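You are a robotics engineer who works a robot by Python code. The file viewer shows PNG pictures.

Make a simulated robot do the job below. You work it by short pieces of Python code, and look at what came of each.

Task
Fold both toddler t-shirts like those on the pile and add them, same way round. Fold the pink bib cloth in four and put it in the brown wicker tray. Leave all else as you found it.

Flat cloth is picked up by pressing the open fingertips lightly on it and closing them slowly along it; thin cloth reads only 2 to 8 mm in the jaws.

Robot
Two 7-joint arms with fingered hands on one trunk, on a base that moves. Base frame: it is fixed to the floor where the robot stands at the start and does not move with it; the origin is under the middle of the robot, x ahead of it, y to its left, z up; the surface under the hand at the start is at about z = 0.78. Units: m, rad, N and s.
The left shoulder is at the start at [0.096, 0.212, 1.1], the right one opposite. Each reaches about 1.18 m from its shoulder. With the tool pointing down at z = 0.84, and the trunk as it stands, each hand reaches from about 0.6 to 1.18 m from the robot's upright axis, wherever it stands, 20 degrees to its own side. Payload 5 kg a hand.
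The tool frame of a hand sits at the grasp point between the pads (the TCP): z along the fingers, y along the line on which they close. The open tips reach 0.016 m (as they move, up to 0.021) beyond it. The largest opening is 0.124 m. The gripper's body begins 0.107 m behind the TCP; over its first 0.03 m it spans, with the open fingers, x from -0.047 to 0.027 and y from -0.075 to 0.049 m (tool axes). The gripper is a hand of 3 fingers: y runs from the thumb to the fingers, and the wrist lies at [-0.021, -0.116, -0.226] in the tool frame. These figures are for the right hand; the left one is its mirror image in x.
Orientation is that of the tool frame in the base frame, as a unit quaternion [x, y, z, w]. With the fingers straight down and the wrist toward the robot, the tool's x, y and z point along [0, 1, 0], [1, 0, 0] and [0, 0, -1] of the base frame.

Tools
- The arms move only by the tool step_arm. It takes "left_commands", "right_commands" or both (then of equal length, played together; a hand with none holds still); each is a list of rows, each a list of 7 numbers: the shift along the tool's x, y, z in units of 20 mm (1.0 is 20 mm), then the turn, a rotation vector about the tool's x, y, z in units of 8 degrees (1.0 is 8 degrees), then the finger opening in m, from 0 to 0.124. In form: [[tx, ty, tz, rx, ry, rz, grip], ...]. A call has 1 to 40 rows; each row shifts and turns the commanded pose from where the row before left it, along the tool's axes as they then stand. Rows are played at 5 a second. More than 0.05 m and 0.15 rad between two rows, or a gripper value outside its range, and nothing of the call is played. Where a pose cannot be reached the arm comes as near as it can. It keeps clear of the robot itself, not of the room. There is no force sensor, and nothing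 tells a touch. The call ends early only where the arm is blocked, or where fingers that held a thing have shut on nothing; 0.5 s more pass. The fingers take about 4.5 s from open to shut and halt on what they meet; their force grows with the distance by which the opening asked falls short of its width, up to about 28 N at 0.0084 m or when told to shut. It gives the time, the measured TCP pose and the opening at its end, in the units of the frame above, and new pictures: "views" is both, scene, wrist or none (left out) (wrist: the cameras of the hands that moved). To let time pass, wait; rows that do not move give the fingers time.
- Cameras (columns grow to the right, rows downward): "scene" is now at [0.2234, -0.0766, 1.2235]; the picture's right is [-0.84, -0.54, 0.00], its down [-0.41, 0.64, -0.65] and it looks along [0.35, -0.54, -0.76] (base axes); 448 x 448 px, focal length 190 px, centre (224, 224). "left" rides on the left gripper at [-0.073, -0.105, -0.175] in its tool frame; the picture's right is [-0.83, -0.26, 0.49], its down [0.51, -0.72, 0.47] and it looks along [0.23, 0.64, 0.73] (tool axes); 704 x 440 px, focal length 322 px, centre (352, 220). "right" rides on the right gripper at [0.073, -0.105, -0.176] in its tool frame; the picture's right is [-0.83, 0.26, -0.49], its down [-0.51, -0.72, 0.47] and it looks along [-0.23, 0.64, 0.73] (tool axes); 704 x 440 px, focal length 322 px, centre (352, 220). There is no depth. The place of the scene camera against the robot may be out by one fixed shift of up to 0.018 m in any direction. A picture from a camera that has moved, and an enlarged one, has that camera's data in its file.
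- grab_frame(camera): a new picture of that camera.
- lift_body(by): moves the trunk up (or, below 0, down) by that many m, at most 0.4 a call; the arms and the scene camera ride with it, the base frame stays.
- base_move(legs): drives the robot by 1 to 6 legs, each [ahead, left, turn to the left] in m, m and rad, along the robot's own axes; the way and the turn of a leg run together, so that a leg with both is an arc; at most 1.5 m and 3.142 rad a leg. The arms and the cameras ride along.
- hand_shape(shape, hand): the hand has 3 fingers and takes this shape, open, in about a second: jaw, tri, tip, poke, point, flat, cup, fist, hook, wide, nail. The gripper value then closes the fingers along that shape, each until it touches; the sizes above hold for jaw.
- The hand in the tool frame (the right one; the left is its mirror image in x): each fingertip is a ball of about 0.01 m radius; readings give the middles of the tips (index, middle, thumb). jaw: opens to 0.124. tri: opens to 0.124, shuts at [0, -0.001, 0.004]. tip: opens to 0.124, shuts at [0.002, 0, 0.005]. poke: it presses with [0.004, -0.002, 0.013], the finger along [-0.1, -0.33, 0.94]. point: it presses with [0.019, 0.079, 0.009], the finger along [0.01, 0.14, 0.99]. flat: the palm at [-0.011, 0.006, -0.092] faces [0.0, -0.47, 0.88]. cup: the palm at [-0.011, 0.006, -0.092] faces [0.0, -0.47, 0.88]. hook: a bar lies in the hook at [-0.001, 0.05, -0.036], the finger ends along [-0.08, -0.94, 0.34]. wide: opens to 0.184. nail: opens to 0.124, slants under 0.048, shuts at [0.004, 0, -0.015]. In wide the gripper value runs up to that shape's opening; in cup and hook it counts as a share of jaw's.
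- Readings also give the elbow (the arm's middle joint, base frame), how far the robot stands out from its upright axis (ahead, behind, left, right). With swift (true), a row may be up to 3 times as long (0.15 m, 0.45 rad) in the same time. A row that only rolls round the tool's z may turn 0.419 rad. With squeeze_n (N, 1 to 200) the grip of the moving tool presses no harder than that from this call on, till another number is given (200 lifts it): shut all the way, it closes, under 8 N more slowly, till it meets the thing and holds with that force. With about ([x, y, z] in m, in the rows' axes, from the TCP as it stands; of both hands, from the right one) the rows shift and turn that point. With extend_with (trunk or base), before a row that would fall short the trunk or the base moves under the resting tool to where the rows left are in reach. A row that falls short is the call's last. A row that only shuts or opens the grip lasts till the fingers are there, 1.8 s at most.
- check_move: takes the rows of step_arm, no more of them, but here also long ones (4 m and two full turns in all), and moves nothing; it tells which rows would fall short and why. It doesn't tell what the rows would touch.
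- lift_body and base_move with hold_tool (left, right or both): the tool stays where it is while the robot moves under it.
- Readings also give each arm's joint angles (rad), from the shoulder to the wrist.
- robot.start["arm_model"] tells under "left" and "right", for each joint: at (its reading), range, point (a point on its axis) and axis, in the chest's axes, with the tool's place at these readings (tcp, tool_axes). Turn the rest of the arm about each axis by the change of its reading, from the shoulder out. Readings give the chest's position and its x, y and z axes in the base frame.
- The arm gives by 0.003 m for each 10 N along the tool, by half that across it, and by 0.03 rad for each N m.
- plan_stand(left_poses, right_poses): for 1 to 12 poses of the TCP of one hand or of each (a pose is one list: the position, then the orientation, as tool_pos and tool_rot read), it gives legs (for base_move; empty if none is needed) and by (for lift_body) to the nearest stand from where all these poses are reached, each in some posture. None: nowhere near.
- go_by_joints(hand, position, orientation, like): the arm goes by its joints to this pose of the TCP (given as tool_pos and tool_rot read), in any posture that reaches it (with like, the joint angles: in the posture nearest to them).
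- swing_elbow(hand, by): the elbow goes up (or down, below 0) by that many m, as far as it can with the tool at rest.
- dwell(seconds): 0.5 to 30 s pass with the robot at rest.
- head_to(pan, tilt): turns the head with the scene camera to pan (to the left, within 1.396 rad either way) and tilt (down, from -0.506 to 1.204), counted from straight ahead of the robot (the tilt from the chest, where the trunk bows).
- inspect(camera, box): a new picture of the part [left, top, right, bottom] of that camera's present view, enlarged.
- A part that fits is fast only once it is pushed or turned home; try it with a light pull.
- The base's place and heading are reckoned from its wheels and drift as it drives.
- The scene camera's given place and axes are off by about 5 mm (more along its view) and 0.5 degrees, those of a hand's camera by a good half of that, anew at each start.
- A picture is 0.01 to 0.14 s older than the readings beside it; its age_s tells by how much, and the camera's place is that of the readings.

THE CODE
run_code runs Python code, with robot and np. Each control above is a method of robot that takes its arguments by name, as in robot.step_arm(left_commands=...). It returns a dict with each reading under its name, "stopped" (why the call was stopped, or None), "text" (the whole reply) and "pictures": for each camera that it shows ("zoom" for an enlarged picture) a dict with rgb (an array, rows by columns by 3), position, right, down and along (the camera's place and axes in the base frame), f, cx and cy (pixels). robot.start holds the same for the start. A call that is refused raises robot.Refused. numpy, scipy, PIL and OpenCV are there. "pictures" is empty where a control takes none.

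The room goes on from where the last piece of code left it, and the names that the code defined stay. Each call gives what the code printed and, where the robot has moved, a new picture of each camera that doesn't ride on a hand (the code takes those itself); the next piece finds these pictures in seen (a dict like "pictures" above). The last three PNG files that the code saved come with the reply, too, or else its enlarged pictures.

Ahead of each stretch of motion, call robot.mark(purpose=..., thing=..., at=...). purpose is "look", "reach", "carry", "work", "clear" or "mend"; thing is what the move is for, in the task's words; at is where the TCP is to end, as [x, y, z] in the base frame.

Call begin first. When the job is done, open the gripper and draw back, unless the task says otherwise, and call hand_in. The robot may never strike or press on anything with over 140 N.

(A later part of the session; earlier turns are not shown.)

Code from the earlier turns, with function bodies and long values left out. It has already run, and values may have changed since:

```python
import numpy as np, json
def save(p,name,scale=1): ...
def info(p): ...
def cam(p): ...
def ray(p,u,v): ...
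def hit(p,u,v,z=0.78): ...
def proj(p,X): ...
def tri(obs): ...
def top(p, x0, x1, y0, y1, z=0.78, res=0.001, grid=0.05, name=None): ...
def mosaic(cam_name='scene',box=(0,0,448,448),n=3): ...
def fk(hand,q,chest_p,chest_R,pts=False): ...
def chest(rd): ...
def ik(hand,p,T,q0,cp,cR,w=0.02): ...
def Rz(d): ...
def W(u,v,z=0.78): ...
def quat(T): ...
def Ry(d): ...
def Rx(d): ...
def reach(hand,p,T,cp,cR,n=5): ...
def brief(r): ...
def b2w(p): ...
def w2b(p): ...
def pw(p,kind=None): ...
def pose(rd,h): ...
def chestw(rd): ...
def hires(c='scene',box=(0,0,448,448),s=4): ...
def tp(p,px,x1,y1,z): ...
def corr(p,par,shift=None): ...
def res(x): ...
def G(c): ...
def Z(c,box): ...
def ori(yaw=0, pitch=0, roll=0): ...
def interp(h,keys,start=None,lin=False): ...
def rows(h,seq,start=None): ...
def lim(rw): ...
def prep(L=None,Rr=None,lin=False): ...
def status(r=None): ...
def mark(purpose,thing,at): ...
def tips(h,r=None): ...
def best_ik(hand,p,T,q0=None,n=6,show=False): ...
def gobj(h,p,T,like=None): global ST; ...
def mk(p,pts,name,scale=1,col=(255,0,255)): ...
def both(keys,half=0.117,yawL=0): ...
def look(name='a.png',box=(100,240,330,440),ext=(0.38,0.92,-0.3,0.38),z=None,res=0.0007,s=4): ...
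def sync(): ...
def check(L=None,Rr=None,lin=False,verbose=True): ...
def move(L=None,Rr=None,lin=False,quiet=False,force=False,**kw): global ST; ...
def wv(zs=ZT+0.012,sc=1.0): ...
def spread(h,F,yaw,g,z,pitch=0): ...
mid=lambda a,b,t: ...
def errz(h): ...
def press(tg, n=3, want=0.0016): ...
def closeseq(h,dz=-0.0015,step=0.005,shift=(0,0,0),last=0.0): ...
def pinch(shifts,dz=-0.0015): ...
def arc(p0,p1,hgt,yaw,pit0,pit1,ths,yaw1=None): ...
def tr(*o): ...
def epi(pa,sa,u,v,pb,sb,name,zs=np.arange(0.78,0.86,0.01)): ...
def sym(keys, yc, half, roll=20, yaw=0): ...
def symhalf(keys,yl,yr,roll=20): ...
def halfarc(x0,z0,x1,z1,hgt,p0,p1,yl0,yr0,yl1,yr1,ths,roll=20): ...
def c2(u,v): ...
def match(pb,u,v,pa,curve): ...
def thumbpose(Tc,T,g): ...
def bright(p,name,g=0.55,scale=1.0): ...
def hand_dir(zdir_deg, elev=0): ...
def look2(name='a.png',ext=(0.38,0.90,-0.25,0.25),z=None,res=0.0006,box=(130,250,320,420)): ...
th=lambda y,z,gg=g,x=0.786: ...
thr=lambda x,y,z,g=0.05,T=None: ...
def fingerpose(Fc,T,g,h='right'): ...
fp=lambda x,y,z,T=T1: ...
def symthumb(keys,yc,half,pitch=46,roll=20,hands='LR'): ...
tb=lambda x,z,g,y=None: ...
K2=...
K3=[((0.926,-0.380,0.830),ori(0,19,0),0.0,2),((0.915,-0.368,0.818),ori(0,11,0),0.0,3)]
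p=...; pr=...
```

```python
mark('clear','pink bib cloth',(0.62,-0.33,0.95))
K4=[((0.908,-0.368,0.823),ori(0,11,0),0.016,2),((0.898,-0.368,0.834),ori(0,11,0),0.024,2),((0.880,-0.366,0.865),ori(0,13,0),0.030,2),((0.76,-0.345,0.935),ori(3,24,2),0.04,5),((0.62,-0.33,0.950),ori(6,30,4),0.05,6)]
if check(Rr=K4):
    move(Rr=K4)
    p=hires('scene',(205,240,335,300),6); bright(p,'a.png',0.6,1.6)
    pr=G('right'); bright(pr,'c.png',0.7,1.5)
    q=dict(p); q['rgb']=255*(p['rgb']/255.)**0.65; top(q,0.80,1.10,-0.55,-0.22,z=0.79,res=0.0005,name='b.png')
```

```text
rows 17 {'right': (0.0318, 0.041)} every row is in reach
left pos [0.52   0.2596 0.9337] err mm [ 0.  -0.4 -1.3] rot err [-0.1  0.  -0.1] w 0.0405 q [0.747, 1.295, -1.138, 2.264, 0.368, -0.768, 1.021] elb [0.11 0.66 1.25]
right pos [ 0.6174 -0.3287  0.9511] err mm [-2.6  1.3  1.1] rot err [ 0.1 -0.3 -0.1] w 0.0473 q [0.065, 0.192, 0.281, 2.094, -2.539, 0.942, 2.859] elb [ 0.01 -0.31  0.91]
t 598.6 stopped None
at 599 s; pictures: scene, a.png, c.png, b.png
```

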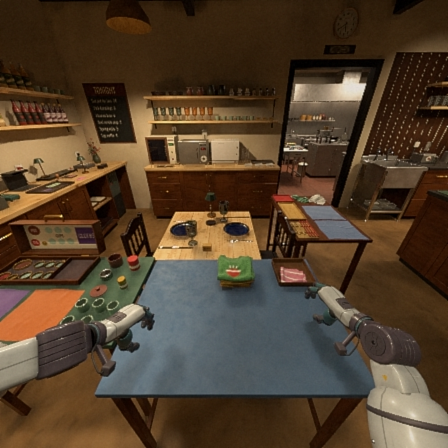

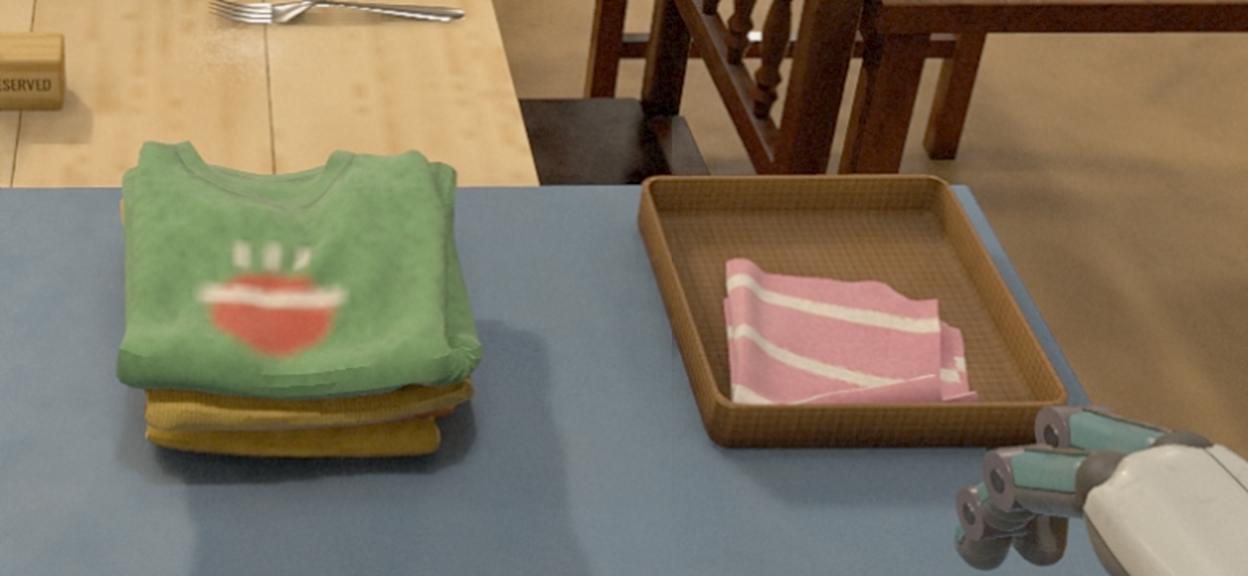

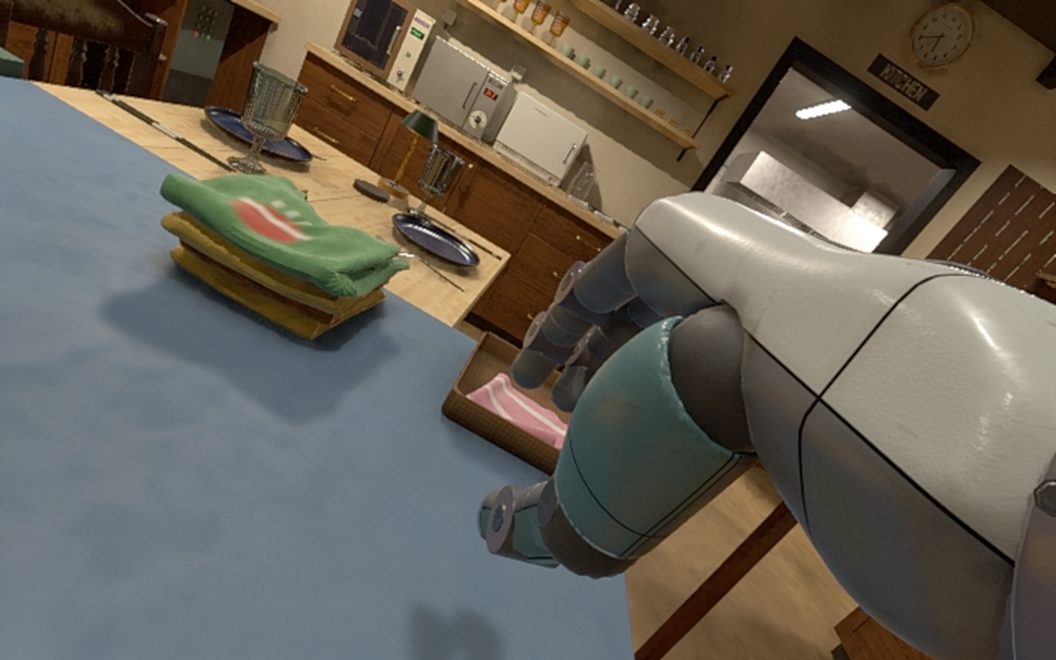

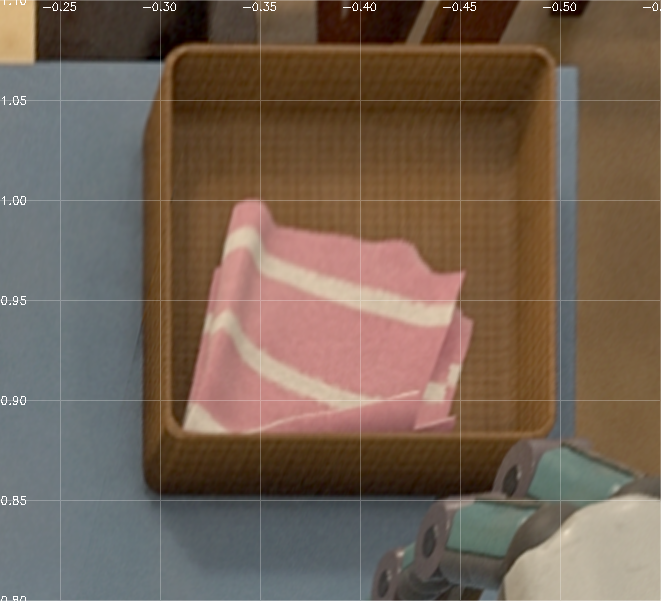

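```python
def plan_slide(x0,x1,pit,y0=-0.402,y1=-0.392,ya=-14,yb=-2,z=0.8035):
    A=[((0.80,-0.37,0.915),ori(-5,22,0),0.015,6),((x0-0.01,y0,0.85),ori(ya,pit+2,0),0.0,5),((x0,y0,z+0.012),ori(ya,pit,0),0.0,3)]
    Bk=[((x0,y0,z),ori(ya,pit,0),0.0,2),((x1,y1,z),ori(yb,pit,0),0.0,5)]
    return A,Bk
for a in [(0.928,0.968,8),(0.925,0.965,12),(0.92,0.958,10)]:
    A_,B_=plan_slide(*a); print(a); check(Rr=A_+B_)
print(robot.start['arm_model']['right'])
```

```text
(0.928, 0.968, 8)
rows 21 {'right': (0.0337, 0.052)} right hand would fall short: row 6, 8, 10 (row 6: joint 5, 7 at its end (1 is at the shoulder); short by 0.019 m and 0.052 rad; another posture of the arm reaches the last pose; with extend_with the robot looks for a place from which the rows are in reach)
(0.925, 0.965, 12)
rows 21 {'right': (0.034, 0.045)} right hand would fall short: row 6, 8, 10 (row 6: joint 5, 7 at its end (1 is at the shoulder); short by 0.019 m and 0.052 rad; another posture of the arm reaches the last pose; with extend_with the robot looks for a place from which the rows are in reach)
(0.92, 0.958, 10)
rows 21 {'right': (0.0345, 0.047)} right hand would fall short: row 6, 8, 10 (row 6: joint 5, 7 at its end (1 is at the shoulder); short by 0.018 m and 0.052 rad; another posture of the arm reaches the last pose; with extend_with the robot looks for a place from which the rows are in reach)
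{'at': [0.64717, 2.55045, -0.71105, 2.28115, 0.82205, 0.04259, 1.42419], 'range': [[-1.15192, 2.96706], [-0.40143, 2.56563], [-2.56563, 2.56563], [0.03491, 2.51327], [-2.86234, 2.86234], [-2.00713, 2.00713], [-3.00197, 3.00197]], 'point': [[0.02, -0.128, 0.0], [0.02, -0.2117, 0.0], [-0.0519, -0.2917, 0.0951], [-0.19, -0.4978, 0.3229], [-0.0499, -0.5323, 0.3016], [0.2357, -0.5466, 0.2099], [0.2881, -0.5469, 0.1934]], 'axis': [[0.0, -1.0, 0.0], [-0.7978, 0.0, -0.603], [-0.5007, -0.5572, 0.6624], [0.266, 0.6292, 0.7303], [0.951, -0.0474, -0.3056], [0.2966, -0.1401, 0.9447], [0.9539, -0.0053, -0.3002]], 'slides': [False, False, False, False, False, False, False], 'tcp': [0.461, -0.5268, 0.0935], 'tool_axes': [[0.0032, 1.0, -0.0073], [0.8138, 0.0016, 0.5811], [0.5811, -0.0078, -0.8138]]}
at 599 s; pictures: scene
```

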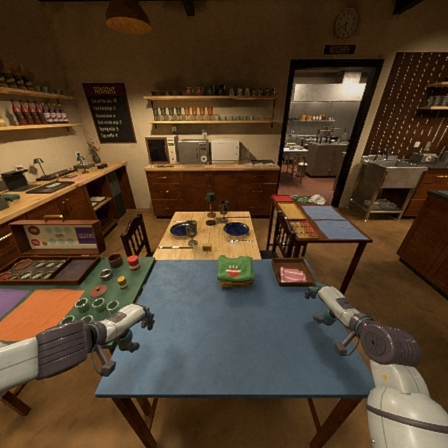

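```python
def plan_slide(x0,x1,pit,y0=-0.402,y1=-0.392,ya=3,yb=13,z=0.8035,roll=0):
    A=[((0.80,-0.37,0.915),ori(5,24,roll/2+2),0.015,6),((x0-0.01,y0,0.85),ori(ya,pit+2,roll),0.0,5),((x0,y0,z+0.012),ori(ya,pit,roll),0.0,3)]
    Bk=[((x0,y0,z),ori(ya,pit,roll),0.0,2),((x1,y1,z),ori(yb,pit,roll),0.0,5)]
    return A,Bk
for a in [dict(x0=0.928,x1=0.968,pit=10),dict(x0=0.92,x1=0.958,pit=12),dict(x0=0.928,x1=0.968,pit=15),dict(x0=0.928,x1=0.968,pit=12,roll=-10),dict(x0=0.928,x1=0.968,pit=12,roll=8,ya=0,yb=10)]:
    A_,B_=plan_slide(**a); print(a); check(Rr=A_+B_)
```

```text
{'x0': 0.928, 'x1': 0.968, 'pit': 10}
rows 21 {'right': (0.0337, 0.043)} every row is in reach
{'x0': 0.92, 'x1': 0.958, 'pit': 12}
rows 21 {'right': (0.0345, 0.037)} every row is in reach
{'x0': 0.928, 'x1': 0.968, 'pit': 15}
rows 21 {'right': (0.0337, 0.035)} every row is in reach
{'x0': 0.928, 'x1': 0.968, 'pit': 12, 'roll': -10}
rows 21 {'right': (0.0337, 0.044)} every row is in reach
{'x0': 0.928, 'x1': 0.968, 'pit': 12, 'roll': 8, 'ya': 0, 'yb': 10}
rows 21 {'right': (0.0337, 0.039)} right hand would fall short: row 21 (row 21: the arm is stretched; short by 0.005 m and 0.017 rad; the last pose is in reach with the trunk moved by -0.1 m; with extend_with the robot looks for a place from which the rows are in reach)
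at 599 s; pictures: scene
```

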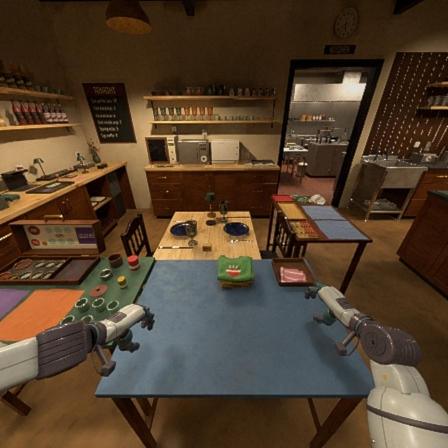

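```python
sync()
p_before=hires('scene',(262,240,335,300),6)
mark('mend','pink bib cloth',(0.970,-0.392,0.804))
A_,B_=plan_slide(0.930,0.970,10)
move(Rr=A_); e0=errz('right')
for z in (0.8075,0.8045):
    move(Rr=[((0.930,-0.402,z),None,0.0,1)],quiet=True); print(z,round((errz('right')-e0)*1000,1))
print(tips('right'))
pr=G('right'); bright(pr,'c.png',0.7,1.5)
p=hires('scene',(262,240,335,300),6); bright(p,'a.png',0.6,2.2)
```

```text
left pos [0.5199 0.2594 0.9342] err mm [-0.2 -0.2  0.5] rot err [0. 0. 0.] w 0.0405 q [0.747, 1.295, -1.138, 2.262, 0.368, -0.768, 1.021] elb [0.11 0.66 1.25]
right pos [ 0.9293 -0.4034  0.8151] err mm [-0.7 -1.4 -0.4] rot err [ 0.  -0.1  0.1] w 0.0 q [0.873, 0.241, 0.086, 0.801, -2.731, 0.78, 2.74] elb [ 0.35 -0.33  1.06]
t 601.9 stopped None
0.8075 0.0
0.8045 -0.7
[[ 0.93339844 -0.39493359  0.79924816]
 [ 0.93195736 -0.41814485  0.80144381]
 [ 0.92358496 -0.40648351  0.80093784]]
at 604 s; pictures: scene, c.png, a.png
```

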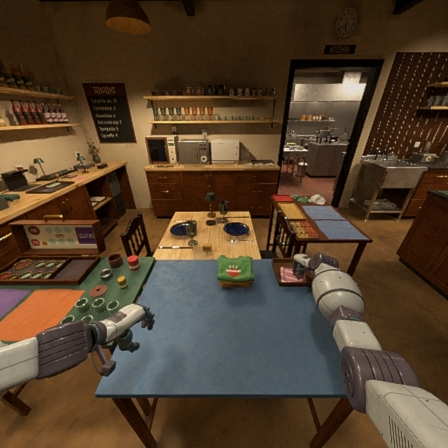

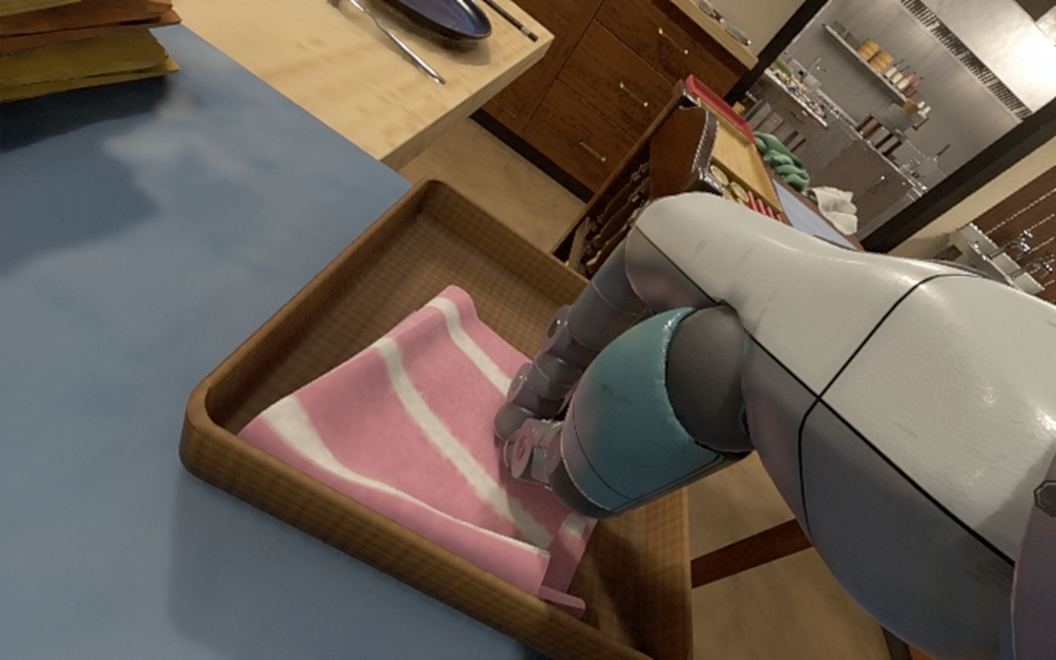

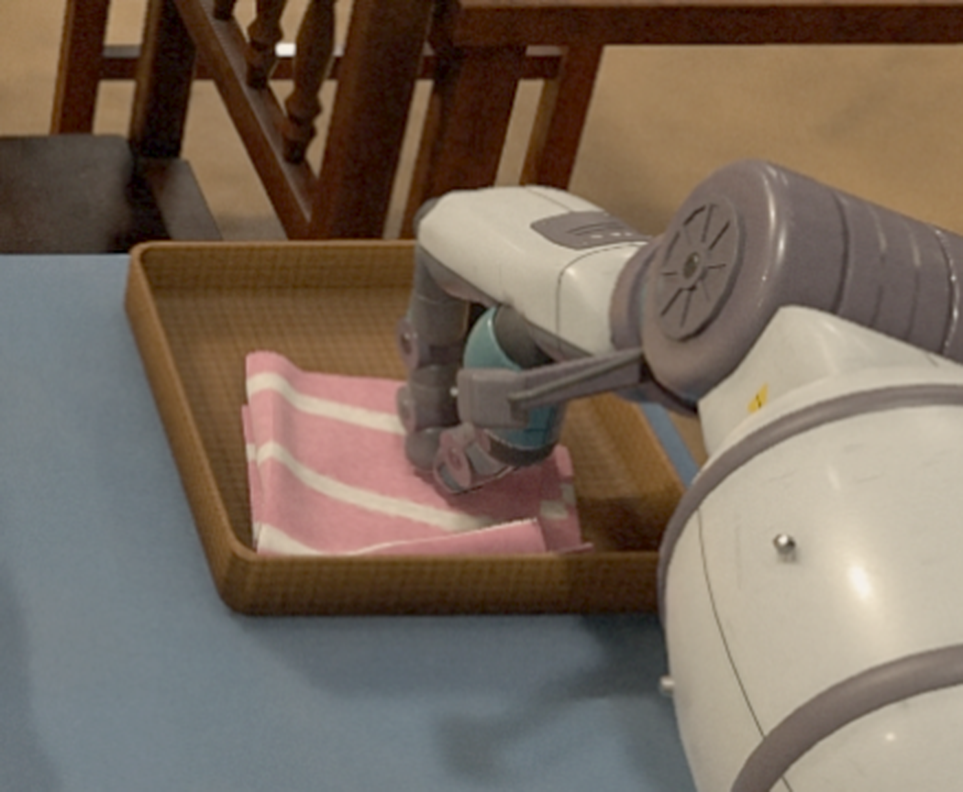

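```python
move(Rr=[((0.930,-0.402,0.8015),None,0.0,1)],quiet=True); print(round((errz('right')-e0)*1000,1))
move(Rr=[((0.946,-0.398,0.8015),ori(7,10,0),0.0,3)]); print(round((errz('right')-e0)*1000,1))
pr=G('right'); bright(pr,'c.png',0.7,1.5)
p=hires('scene',(262,240,335,300),6); bright(p,'a.png',0.6,2.2)
```

```text
1.8
left pos [0.5192 0.2599 0.9337] err mm [-0.9  0.3  0. ] rot err [0. 0. 0.] w 0.0405 q [0.747, 1.295, -1.138, 2.262, 0.368, -0.768, 1.021] elb [0.11 0.66 1.25]
right pos [ 0.9443 -0.3999  0.8029] err mm [-1.7 -1.9  1.4] rot err [-0.4  0.2 -0.1] w 0.0 q [0.958, 0.244, 0.07, 0.625, -2.637, 0.723, 2.587] elb [ 0.37 -0.33  1.09]
t 605.1 stopped None
1.8
at 605 s; pictures: scene, c.png, a.png
```

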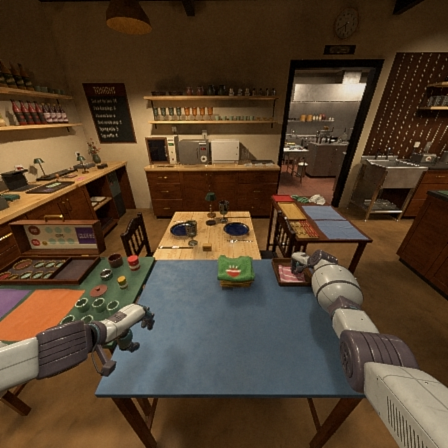

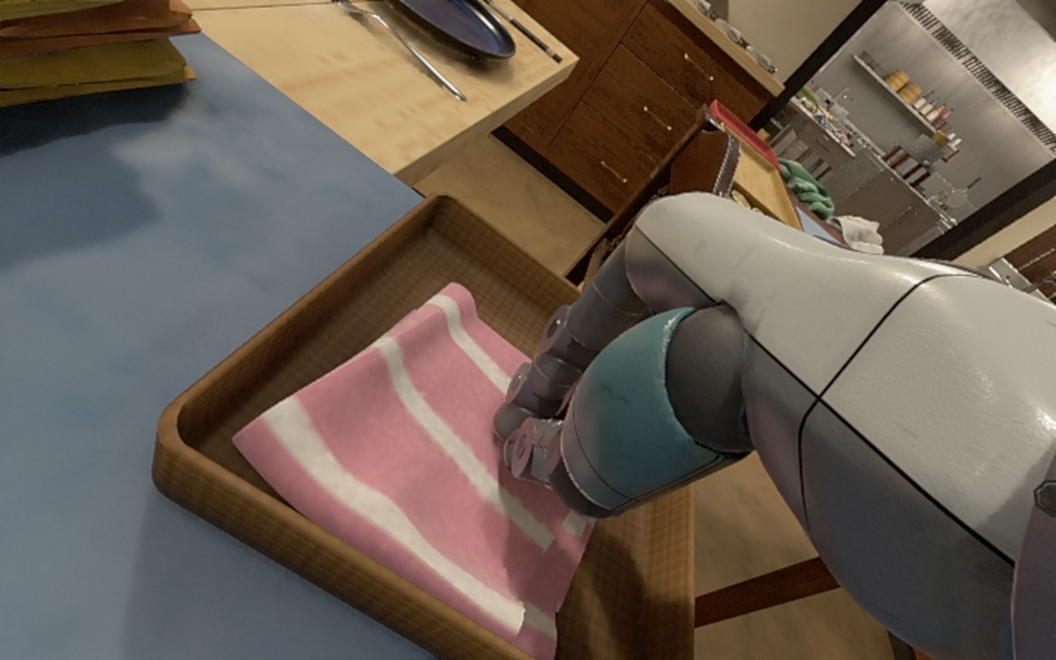

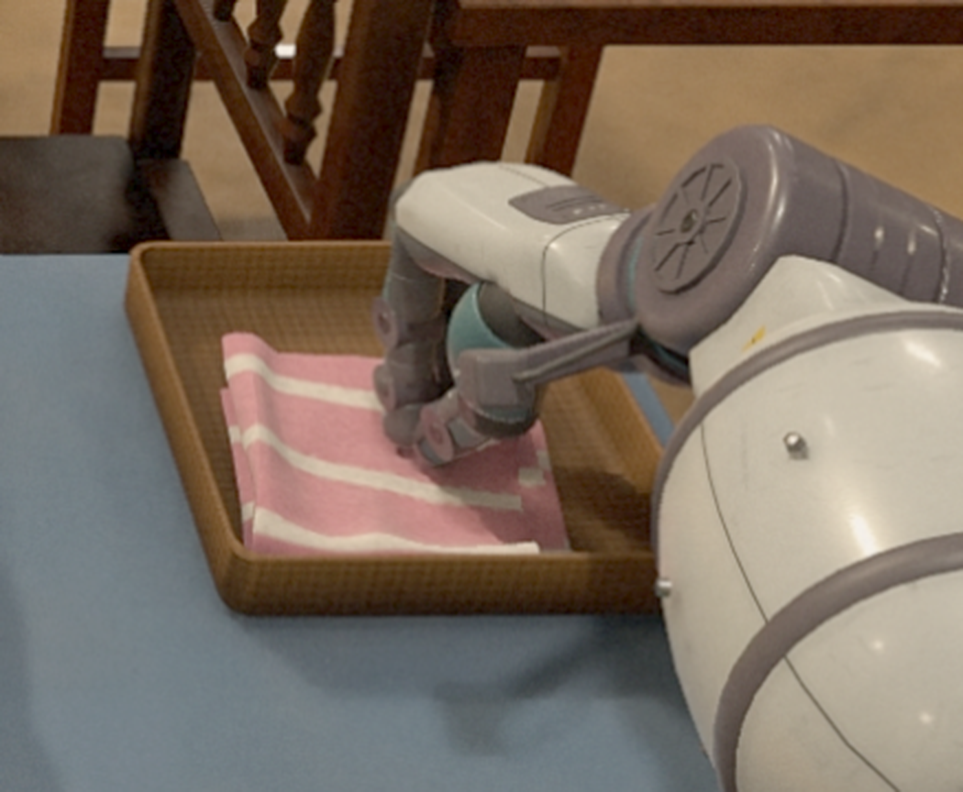

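```python
K5=[((0.971,-0.403,0.802),ori(13,11,0),0.0,4)]
K6=[((0.968,-0.403,0.822),ori(12,12,0),0.0,2),((0.935,-0.40,0.880),ori(10,17,0),0.015,3),((0.80,-0.385,0.945),ori(8,26,2),0.04,5),((0.62,-0.37,0.965),ori(8,32,4),0.06,7)]
if check(Rr=K5+K6):
    move(Rr=K5)
    mark('clear','pink bib cloth',(0.62,-0.37,0.965))
    move(Rr=K6)
    p=hires('scene',(205,240,335,300),6); bright(p,'a.png',0.6,1.6)
    pr=G('right'); bright(pr,'c.png',0.7,1.5)
    q=dict(p); q['rgb']=255*(p['rgb']/255.)**0.65; top(q,0.80,1.10,-0.55,-0.22,z=0.79,res=0.0005,name='b.png')
```

```text
rows 21 {'right': (0.0334, 0.032)} every row is in reach
rows 4 {'right': (0.0064, 0.027)} right hand would fall short: row 4 (row 4: the arm is stretched; short by 0.004 m and 0.017 rad; the last pose is in reach with the trunk moved by -0.1 m; with extend_with the robot looks for a place from which the rows are in reach)
Traceback (most recent call last):
  File "code184", line 4, in <module>
    move(Rr=K5)
    ~~~~^^^^^^^
  File "code25", line 18, in move
    if not force: assert check(L,Rr,lin,verbose=False),'not in reach'
                         ~~~~~^^^^^^^^^^^^^^^^^^^^^^^^
AssertionError: not in reach
at 605 s; pictures: scene
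```

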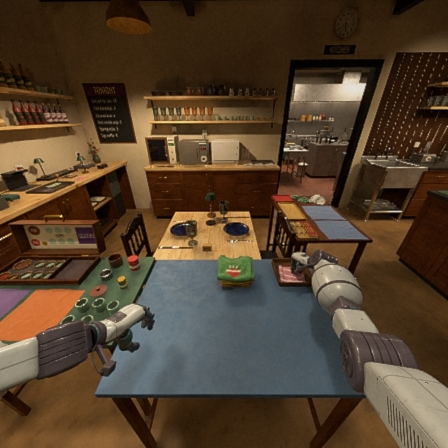

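```python
K5=[((0.967,-0.401,0.802),ori(12,14,0),0.0,4)]
K6=[((0.964,-0.401,0.822),ori(12,14,0),0.0,2),((0.935,-0.40,0.880),ori(10,18,0),0.015,3),((0.80,-0.385,0.945),ori(8,26,2),0.04,5),((0.62,-0.37,0.965),ori(8,32,4),0.06,7)]
if check(Rr=K5):
    mark('mend','pink bib cloth',K5[0][0])
    move(Rr=K5)
    mark('clear','pink bib cloth',(0.62,-0.37,0.965))
    move(Rr=K6)
    p=hires('scene',(205,240,335,300),6); bright(p,'a.png',0.6,1.6)
    pr=G('right'); bright(pr,'c.png',0.7,1.5)
    q=dict(p); q['rgb']=255*(p['rgb']/255.)**0.65; top(q,0.80,1.10,-0.55,-0.22,z=0.79,res=0.0005,name='b.png')
```

```text
rows 4 {'right': (0.0053, 0.028)} every row is in reach
left pos [0.5193 0.2598 0.934 ] err mm [-0.7  0.3  0.3] rot err [0. 0. 0.] w 0.0405 q [0.747, 1.295, -1.138, 2.262, 0.368, -0.768, 1.021] elb [0.11 0.66 1.25]
right pos [ 0.9657 -0.4034  0.8032] err mm [-1.3 -2.4  1.2] rot err [-0.4 -0.1 -0.4] w 0.0 q [1.072, 0.253, 0.113, 0.38, -2.417, 0.62, 2.244] elb [ 0.4  -0.34  1.13]
t 606.4 stopped None
left pos [0.5203 0.2595 0.9339] err mm [ 0.2 -0.   0.2] rot err [0. 0. 0.] w 0.0405 q [0.747, 1.295, -1.138, 2.262, 0.368, -0.768, 1.021] elb [0.11 0.66 1.25]
right pos [ 0.62   -0.3706  0.9647] err mm [ 0.  -0.6 -0.3] rot err [-0.2 -0.1  0.1] w 0.0575 q [0.087, 0.222, 0.37, 2.053, -2.379, 0.967, 2.731] elb [ 0.02 -0.33  0.91]
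t 610.4 stopped None
at 610 s; pictures: scene, a.png, c.png, b.png
```

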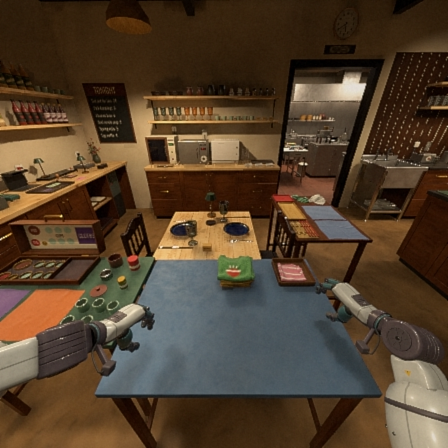

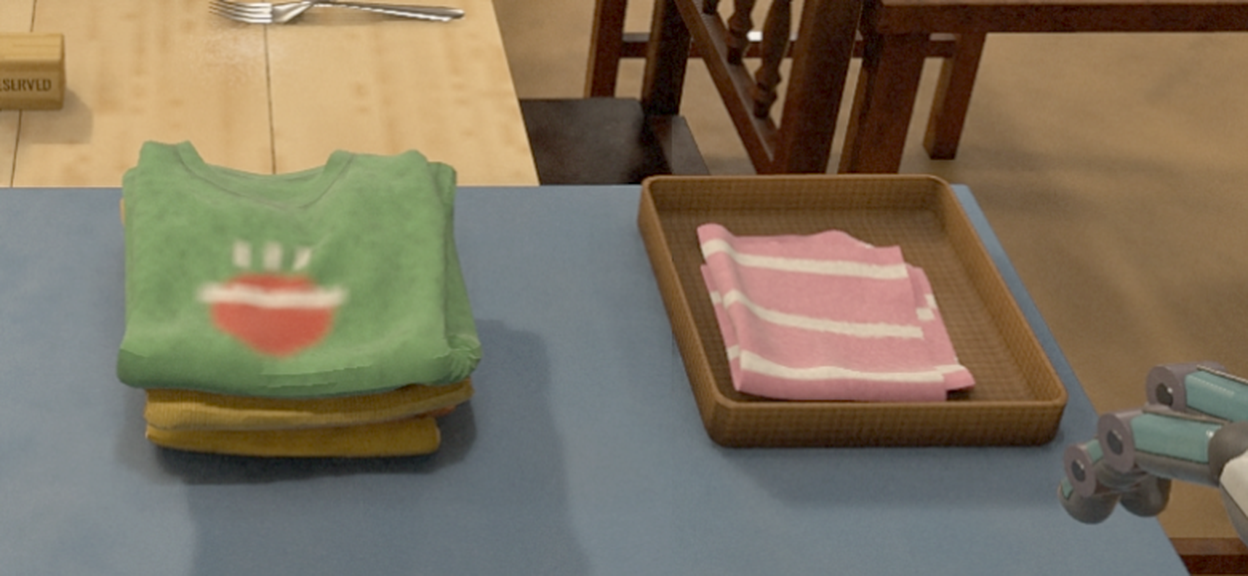

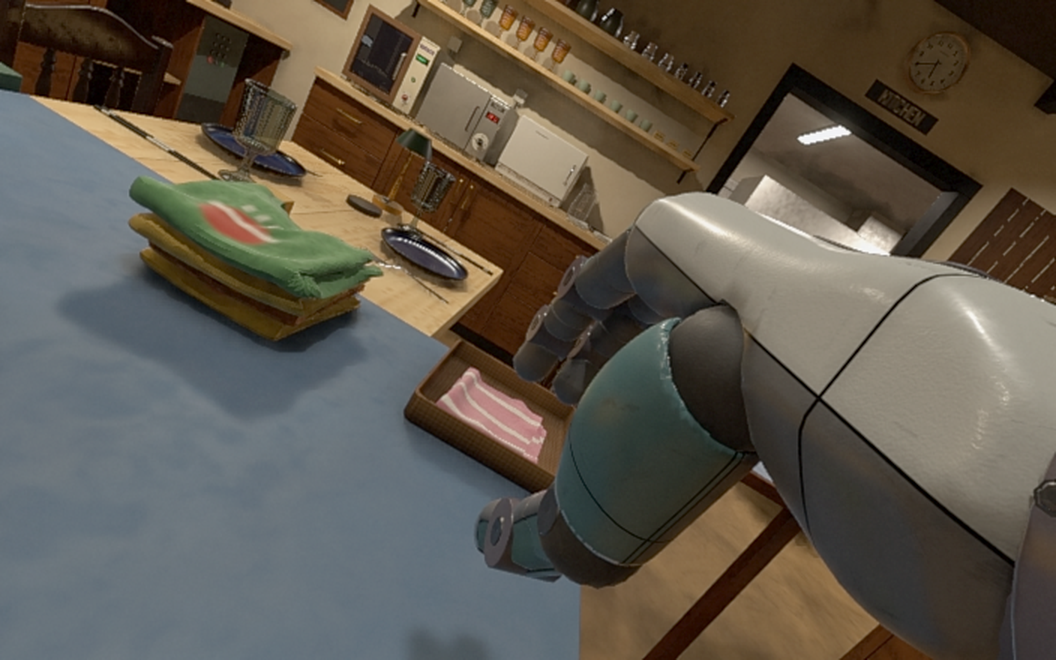

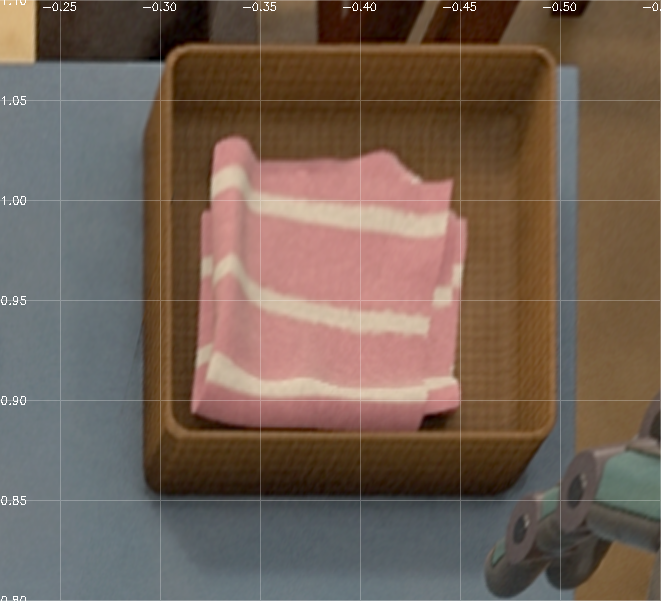

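```python
q3=hires('right',(70,100,270,250),5); bright(q3,'a.png',0.65,1.1)
q2=hires('left',(340,0,500,130),6); bright(q2,'b.png',0.65,1.1)
q=hires('scene',(212,248,262,294),6); bright(q,'c.png',0.65,3.4)
```

```text
at 610 s; pictures: a.png, b.png, c.png
```

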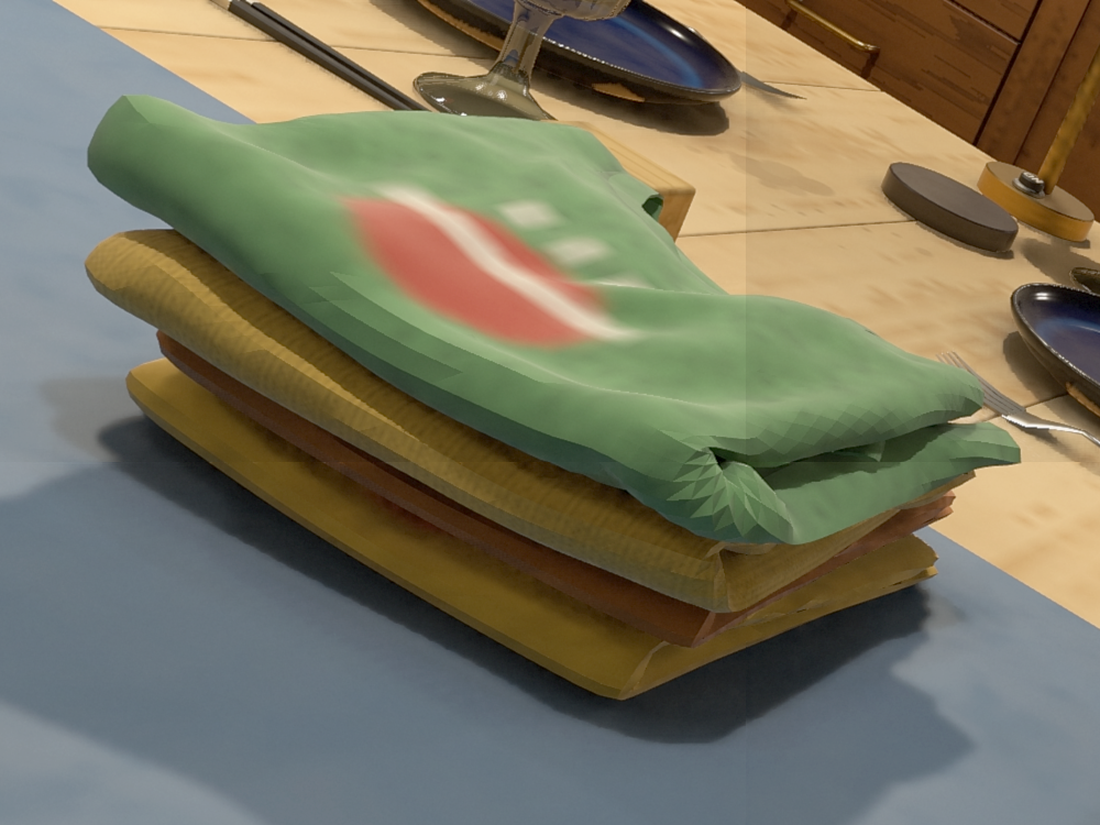

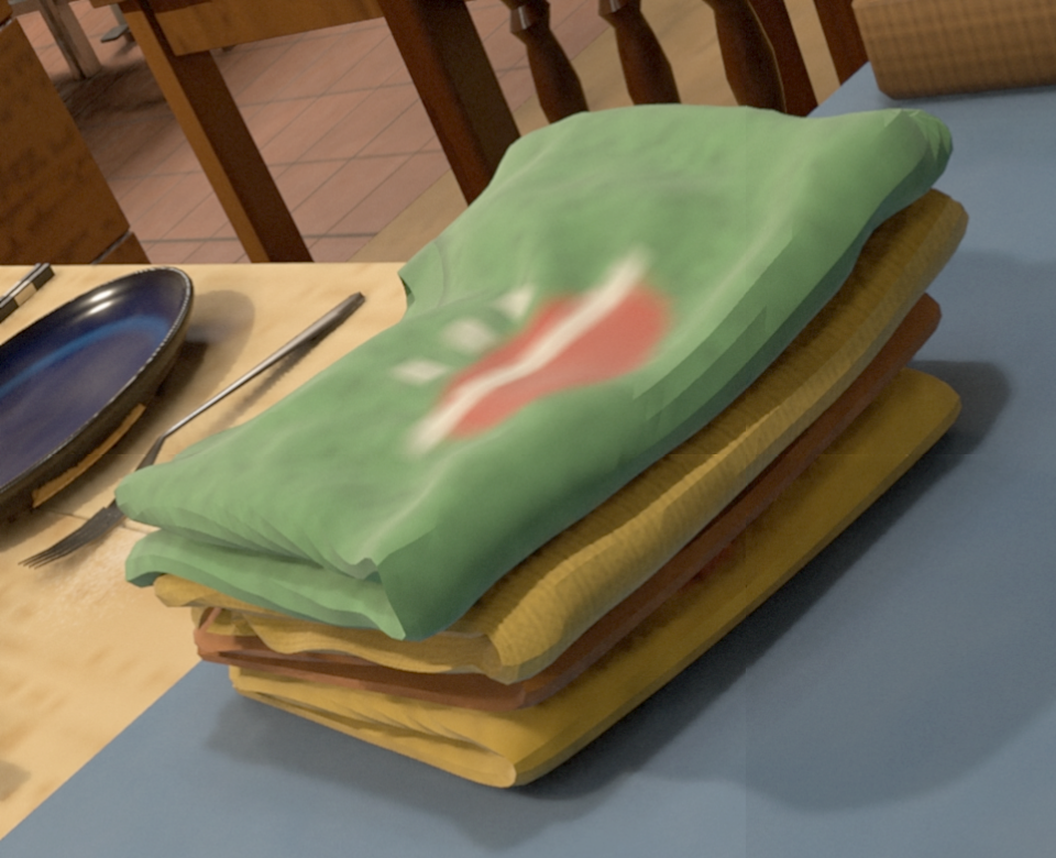

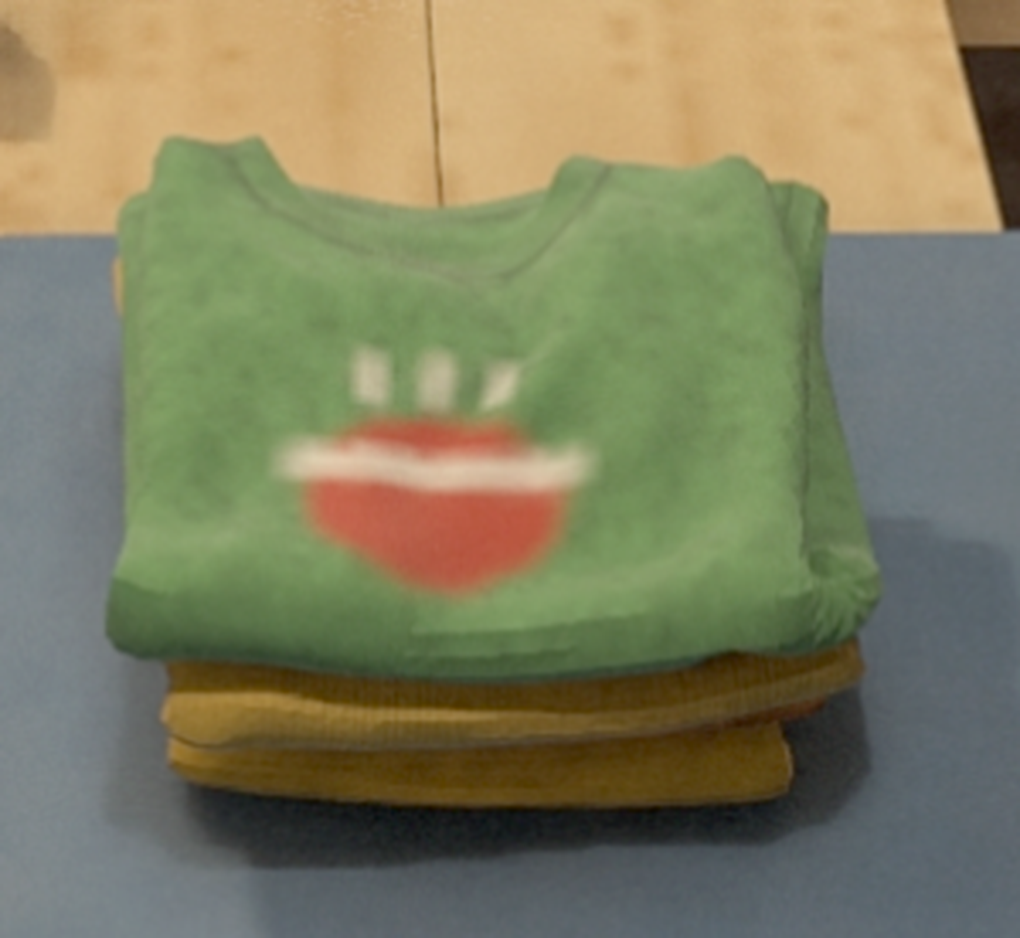

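```python
print('green')
g1=tr((q,3.4,108,632),(q2,1.1,402,636)); g2=tr((q,3.4,878,595),(q3,1.1,795,540)); g3=tr((q,3.4,828,208),(q3,1.1,1020,460)); g4=tr((q,3.4,120,225),(q2,1.1,127,578))
tr((q,3.4,437,378),(q2,1.1,468,337),(q3,1.1,575,252)); tr((q,3.4,168,140),(q2,1.1,118,492))
print('bottom')
b1=tr((q,3.4,170,768),(q2,1.1,515,780),(q3,1.1,127,385)); b2=tr((q,3.4,792,775),(q3,1.1,630,690),(q2,1.1,960,405))
print(hit(q3,937/1.1,572/1.1,0.785).round(3),hit(q2,234/1.1,690/1.1,0.785).round(3))
print('rust',tr((q2,1.1,525,700),(q3,1.1,160,340)),tr((q2,1.1,940,315),(q3,1.1,705,640)))
print('yellow',tr((q2,1.1,510,678),(q3,1.1,87,265)),tr((q2,1.1,967,218),(q3,1.1,728,605)))
print(np.linalg.norm(g1-g2),np.linalg.norm(g3-g4),np.linalg.norm(b1-b2))
pf=hires('scene',(0,180,448,448),3); bright(pf,'a.png',0.75,1.0)
```

```text
green
[0.8521 0.0235 0.8462] [0.0017 0.0017]
[ 0.8655 -0.1662  0.8466] [0.0013 0.0013]
[ 1.0084 -0.1716  0.8484] [0.0012 0.0012]
[1.0103 0.0248 0.8431] [0.0009 0.0009]
[ 0.9151 -0.0585  0.8679] [0.0031 0.0019 0.0018]
[1.0229 0.0103 0.8617] [0.0022 0.0022]
bottom
[0.861  0.01   0.7882] [0.0025 0.0024 0.0006]
[ 0.8569 -0.1475  0.7874] [0.0033 0.001  0.0041]
[ 1.031 -0.156  0.785] [1.022 0.009 0.785]
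[8.530e-01 1.000e-04 8.083e-01] [0.0013 0.0013]
[ 0.8633 -0.1569  0.8068] [0.0023 0.0023]
rust [8.52986265e-01 1.15316458e-04 8.08321234e-01] [ 0.86325372 -0.15685034  0.80679789]
[0.8356 0.0095 0.8262] [0.0014 0.0014]
[ 0.8515 -0.1637  0.8278] [0.0007 0.0007]
yellow [0.8356333  0.0094802  0.82624249] [ 0.85150419 -0.16369191  0.82783661]
0.19017128517782675 0.1965449261558663 0.1575567599104655
at 610 s; pictures: a.png
```

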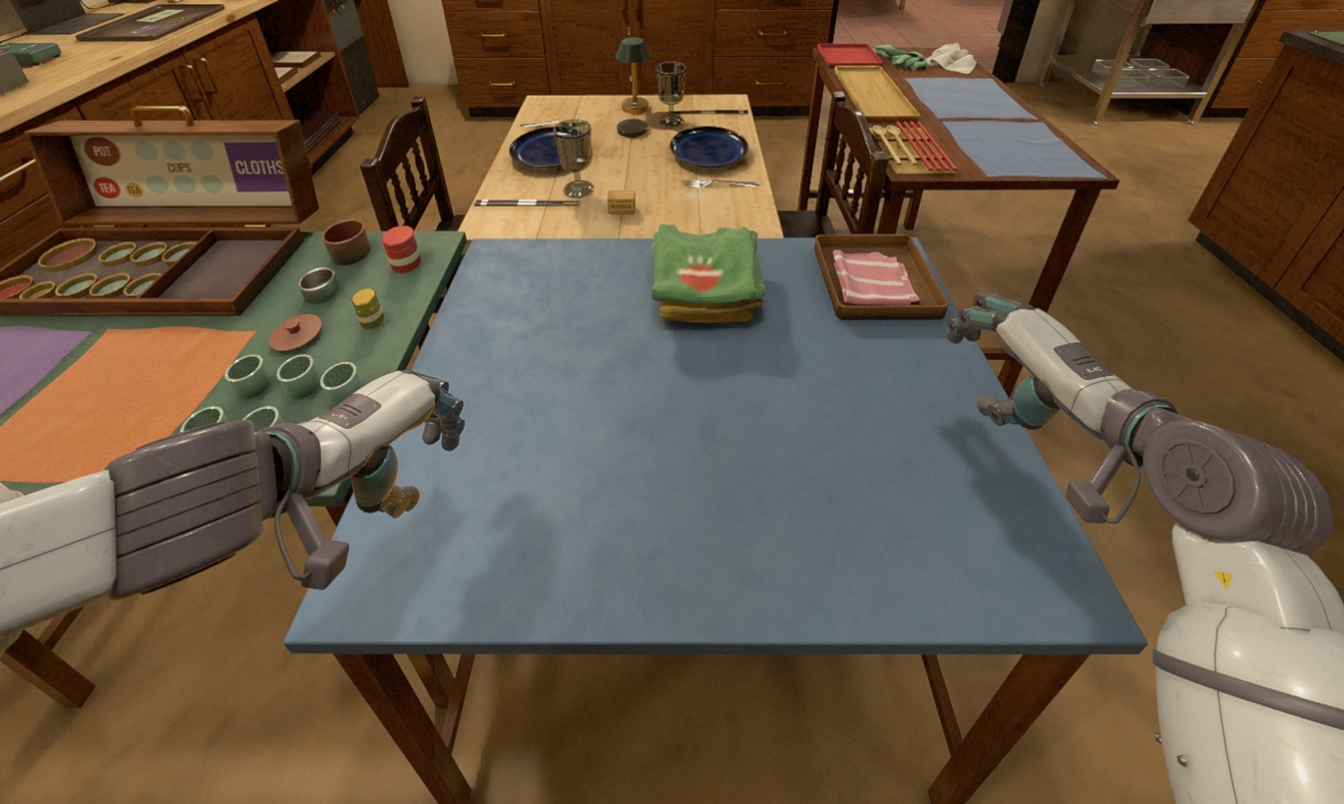

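```python
sync()
g=0.085
def side(h,y,z,x=0.938,yaw=4,roll=15,pit=0.5):
    s=1 if h=='right' else -1
    T=ori(-s*yaw,pit,s*roll)
    # inner contact line: mean of thumb and index tip centres
    loc=(np.array([s*0.009,g/2+0.0105,0.005])+np.array([0,-(g/2+0.0105),0.004]))/2
    return np.array([x,y,z+(0.0025 if h=='right' else -0.0025)])-T@loc,T
for roll in (8,15,25):
    pL0,TL=side('left',0.075,0.885,roll=roll); pL1,_=side('left',0.032,0.850,roll=roll)
    pR0,TR_=side('right',-0.215,0.885,roll=roll); pR1,_=side('right',-0.160,0.850,roll=roll)
    print(roll,pL1.round(3),pR1.round(3))
    check(L=[(pL0,TL,g,14),(pL1,TL,g,4)]); check(Rr=[(pR0,TR_,g,14),(pR1,TR_,g,4)])
```

```text
8 [0.938 0.037 0.851] [ 0.938 -0.165  0.856]
rows 18 {'left': (0.0537, 0.031)} every row is in reach
rows 18 {'right': (0.0404, 0.042)} right hand would fall short: row 10, 12, 14, 18 (row 10: joint 5, 7 at its end (1 is at the shoulder); short by 0.011 m and 0.035 rad; another posture of the arm reaches the last pose; with extend_with the robot looks for a place from which the rows are in reach)
15 [0.938 0.037 0.851] [ 0.938 -0.165  0.856]
rows 18 {'left': (0.0537, 0.034)} every row is in reach
rows 18 {'right': (0.0404, 0.043)} right hand would fall short: row 12, 14, 18 (row 12: joint 5, 7 at its end (1 is at the shoulder); short by 0.009 m and 0.035 rad; another posture of the arm reaches the last pose; with extend_with the robot looks for a place from which the rows are in reach)
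25 [0.938 0.038 0.85 ] [ 0.938 -0.166  0.855]
rows 18 {'left': (0.0537, 0.041)} every row is in reach
rows 18 {'right': (0.0404, 0.047)} every row is in reach
at 610 s; pictures: scene
```

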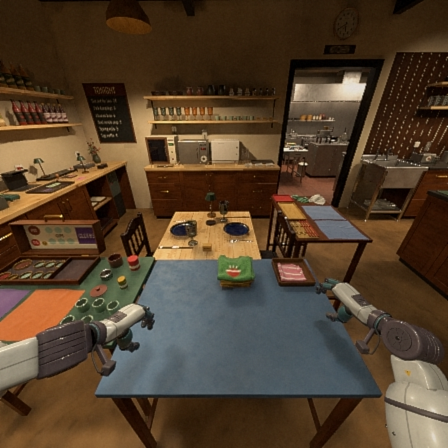

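```python
roll=25
SL=lambda y,z: side('left',y,z,roll=roll,yaw=3)
SR=lambda y,z: side('right',y,z-0.001,roll=roll,yaw=5)
mark('reach','green t-shirt',(0.938,-0.07,0.85))
KL=[((0.74,0.17,0.925),ori(-6,5,-14),0.07,7),(*SL(0.075,0.885),g,8),(*SL(0.046,0.850),g,3)]
KR=[((0.78,-0.29,0.935),ori(3,17,17),0.08,7),(*SR(-0.220,0.885),g,8),(*SR(-0.192,0.848),g,3)]
if check(L=KL,Rr=KR):
    move(L=KL,Rr=KR)
    print(tips('left'),tips('right'))
    pl=G('left'); bright(pl,'b.png',0.65,1.5)
    pr=G('right'); bright(pr,'c.png',0.65,1.5)
    q=hires('scene',(200,240,275,300),6); bright(q,'a.png',0.65,2.3)
```

```text
rows 18 {'left': (0.0367, 0.045), 'right': (0.0278, 0.048)} every row is in reach
left pos [0.9383 0.0511 0.8489] err mm [ 0.6 -0.9 -0.8] rot err [ 0.2 -0.   0.2] w 0.0842 q [1.154, 0.297, -1.129, 0.819, 1.009, -0.621, 0.656] elb [0.41 0.32 1.14]
right pos [ 0.9371 -0.199   0.8503] err mm [-0.3 -1.  -1.4] rot err [ 0.2 -0.   0.1] w 0.0834 q [0.937, -0.017, 0.318, 0.829, -2.862, 1.005, 3.009] elb [ 0.38 -0.22  1.07]
t 615.1 stopped None
[[0.99154482 0.04380115 0.84848486]
 [0.98918059 0.06631356 0.83780394]
 [0.88567121 0.04624923 0.84487295]] [[ 0.988632   -0.19306514  0.84949763]
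 [ 0.98875085 -0.21608187  0.83951233]
 [ 0.88389415 -0.19268521  0.84756654]]
at 615 s; pictures: scene, b.png, c.png, a.png
```

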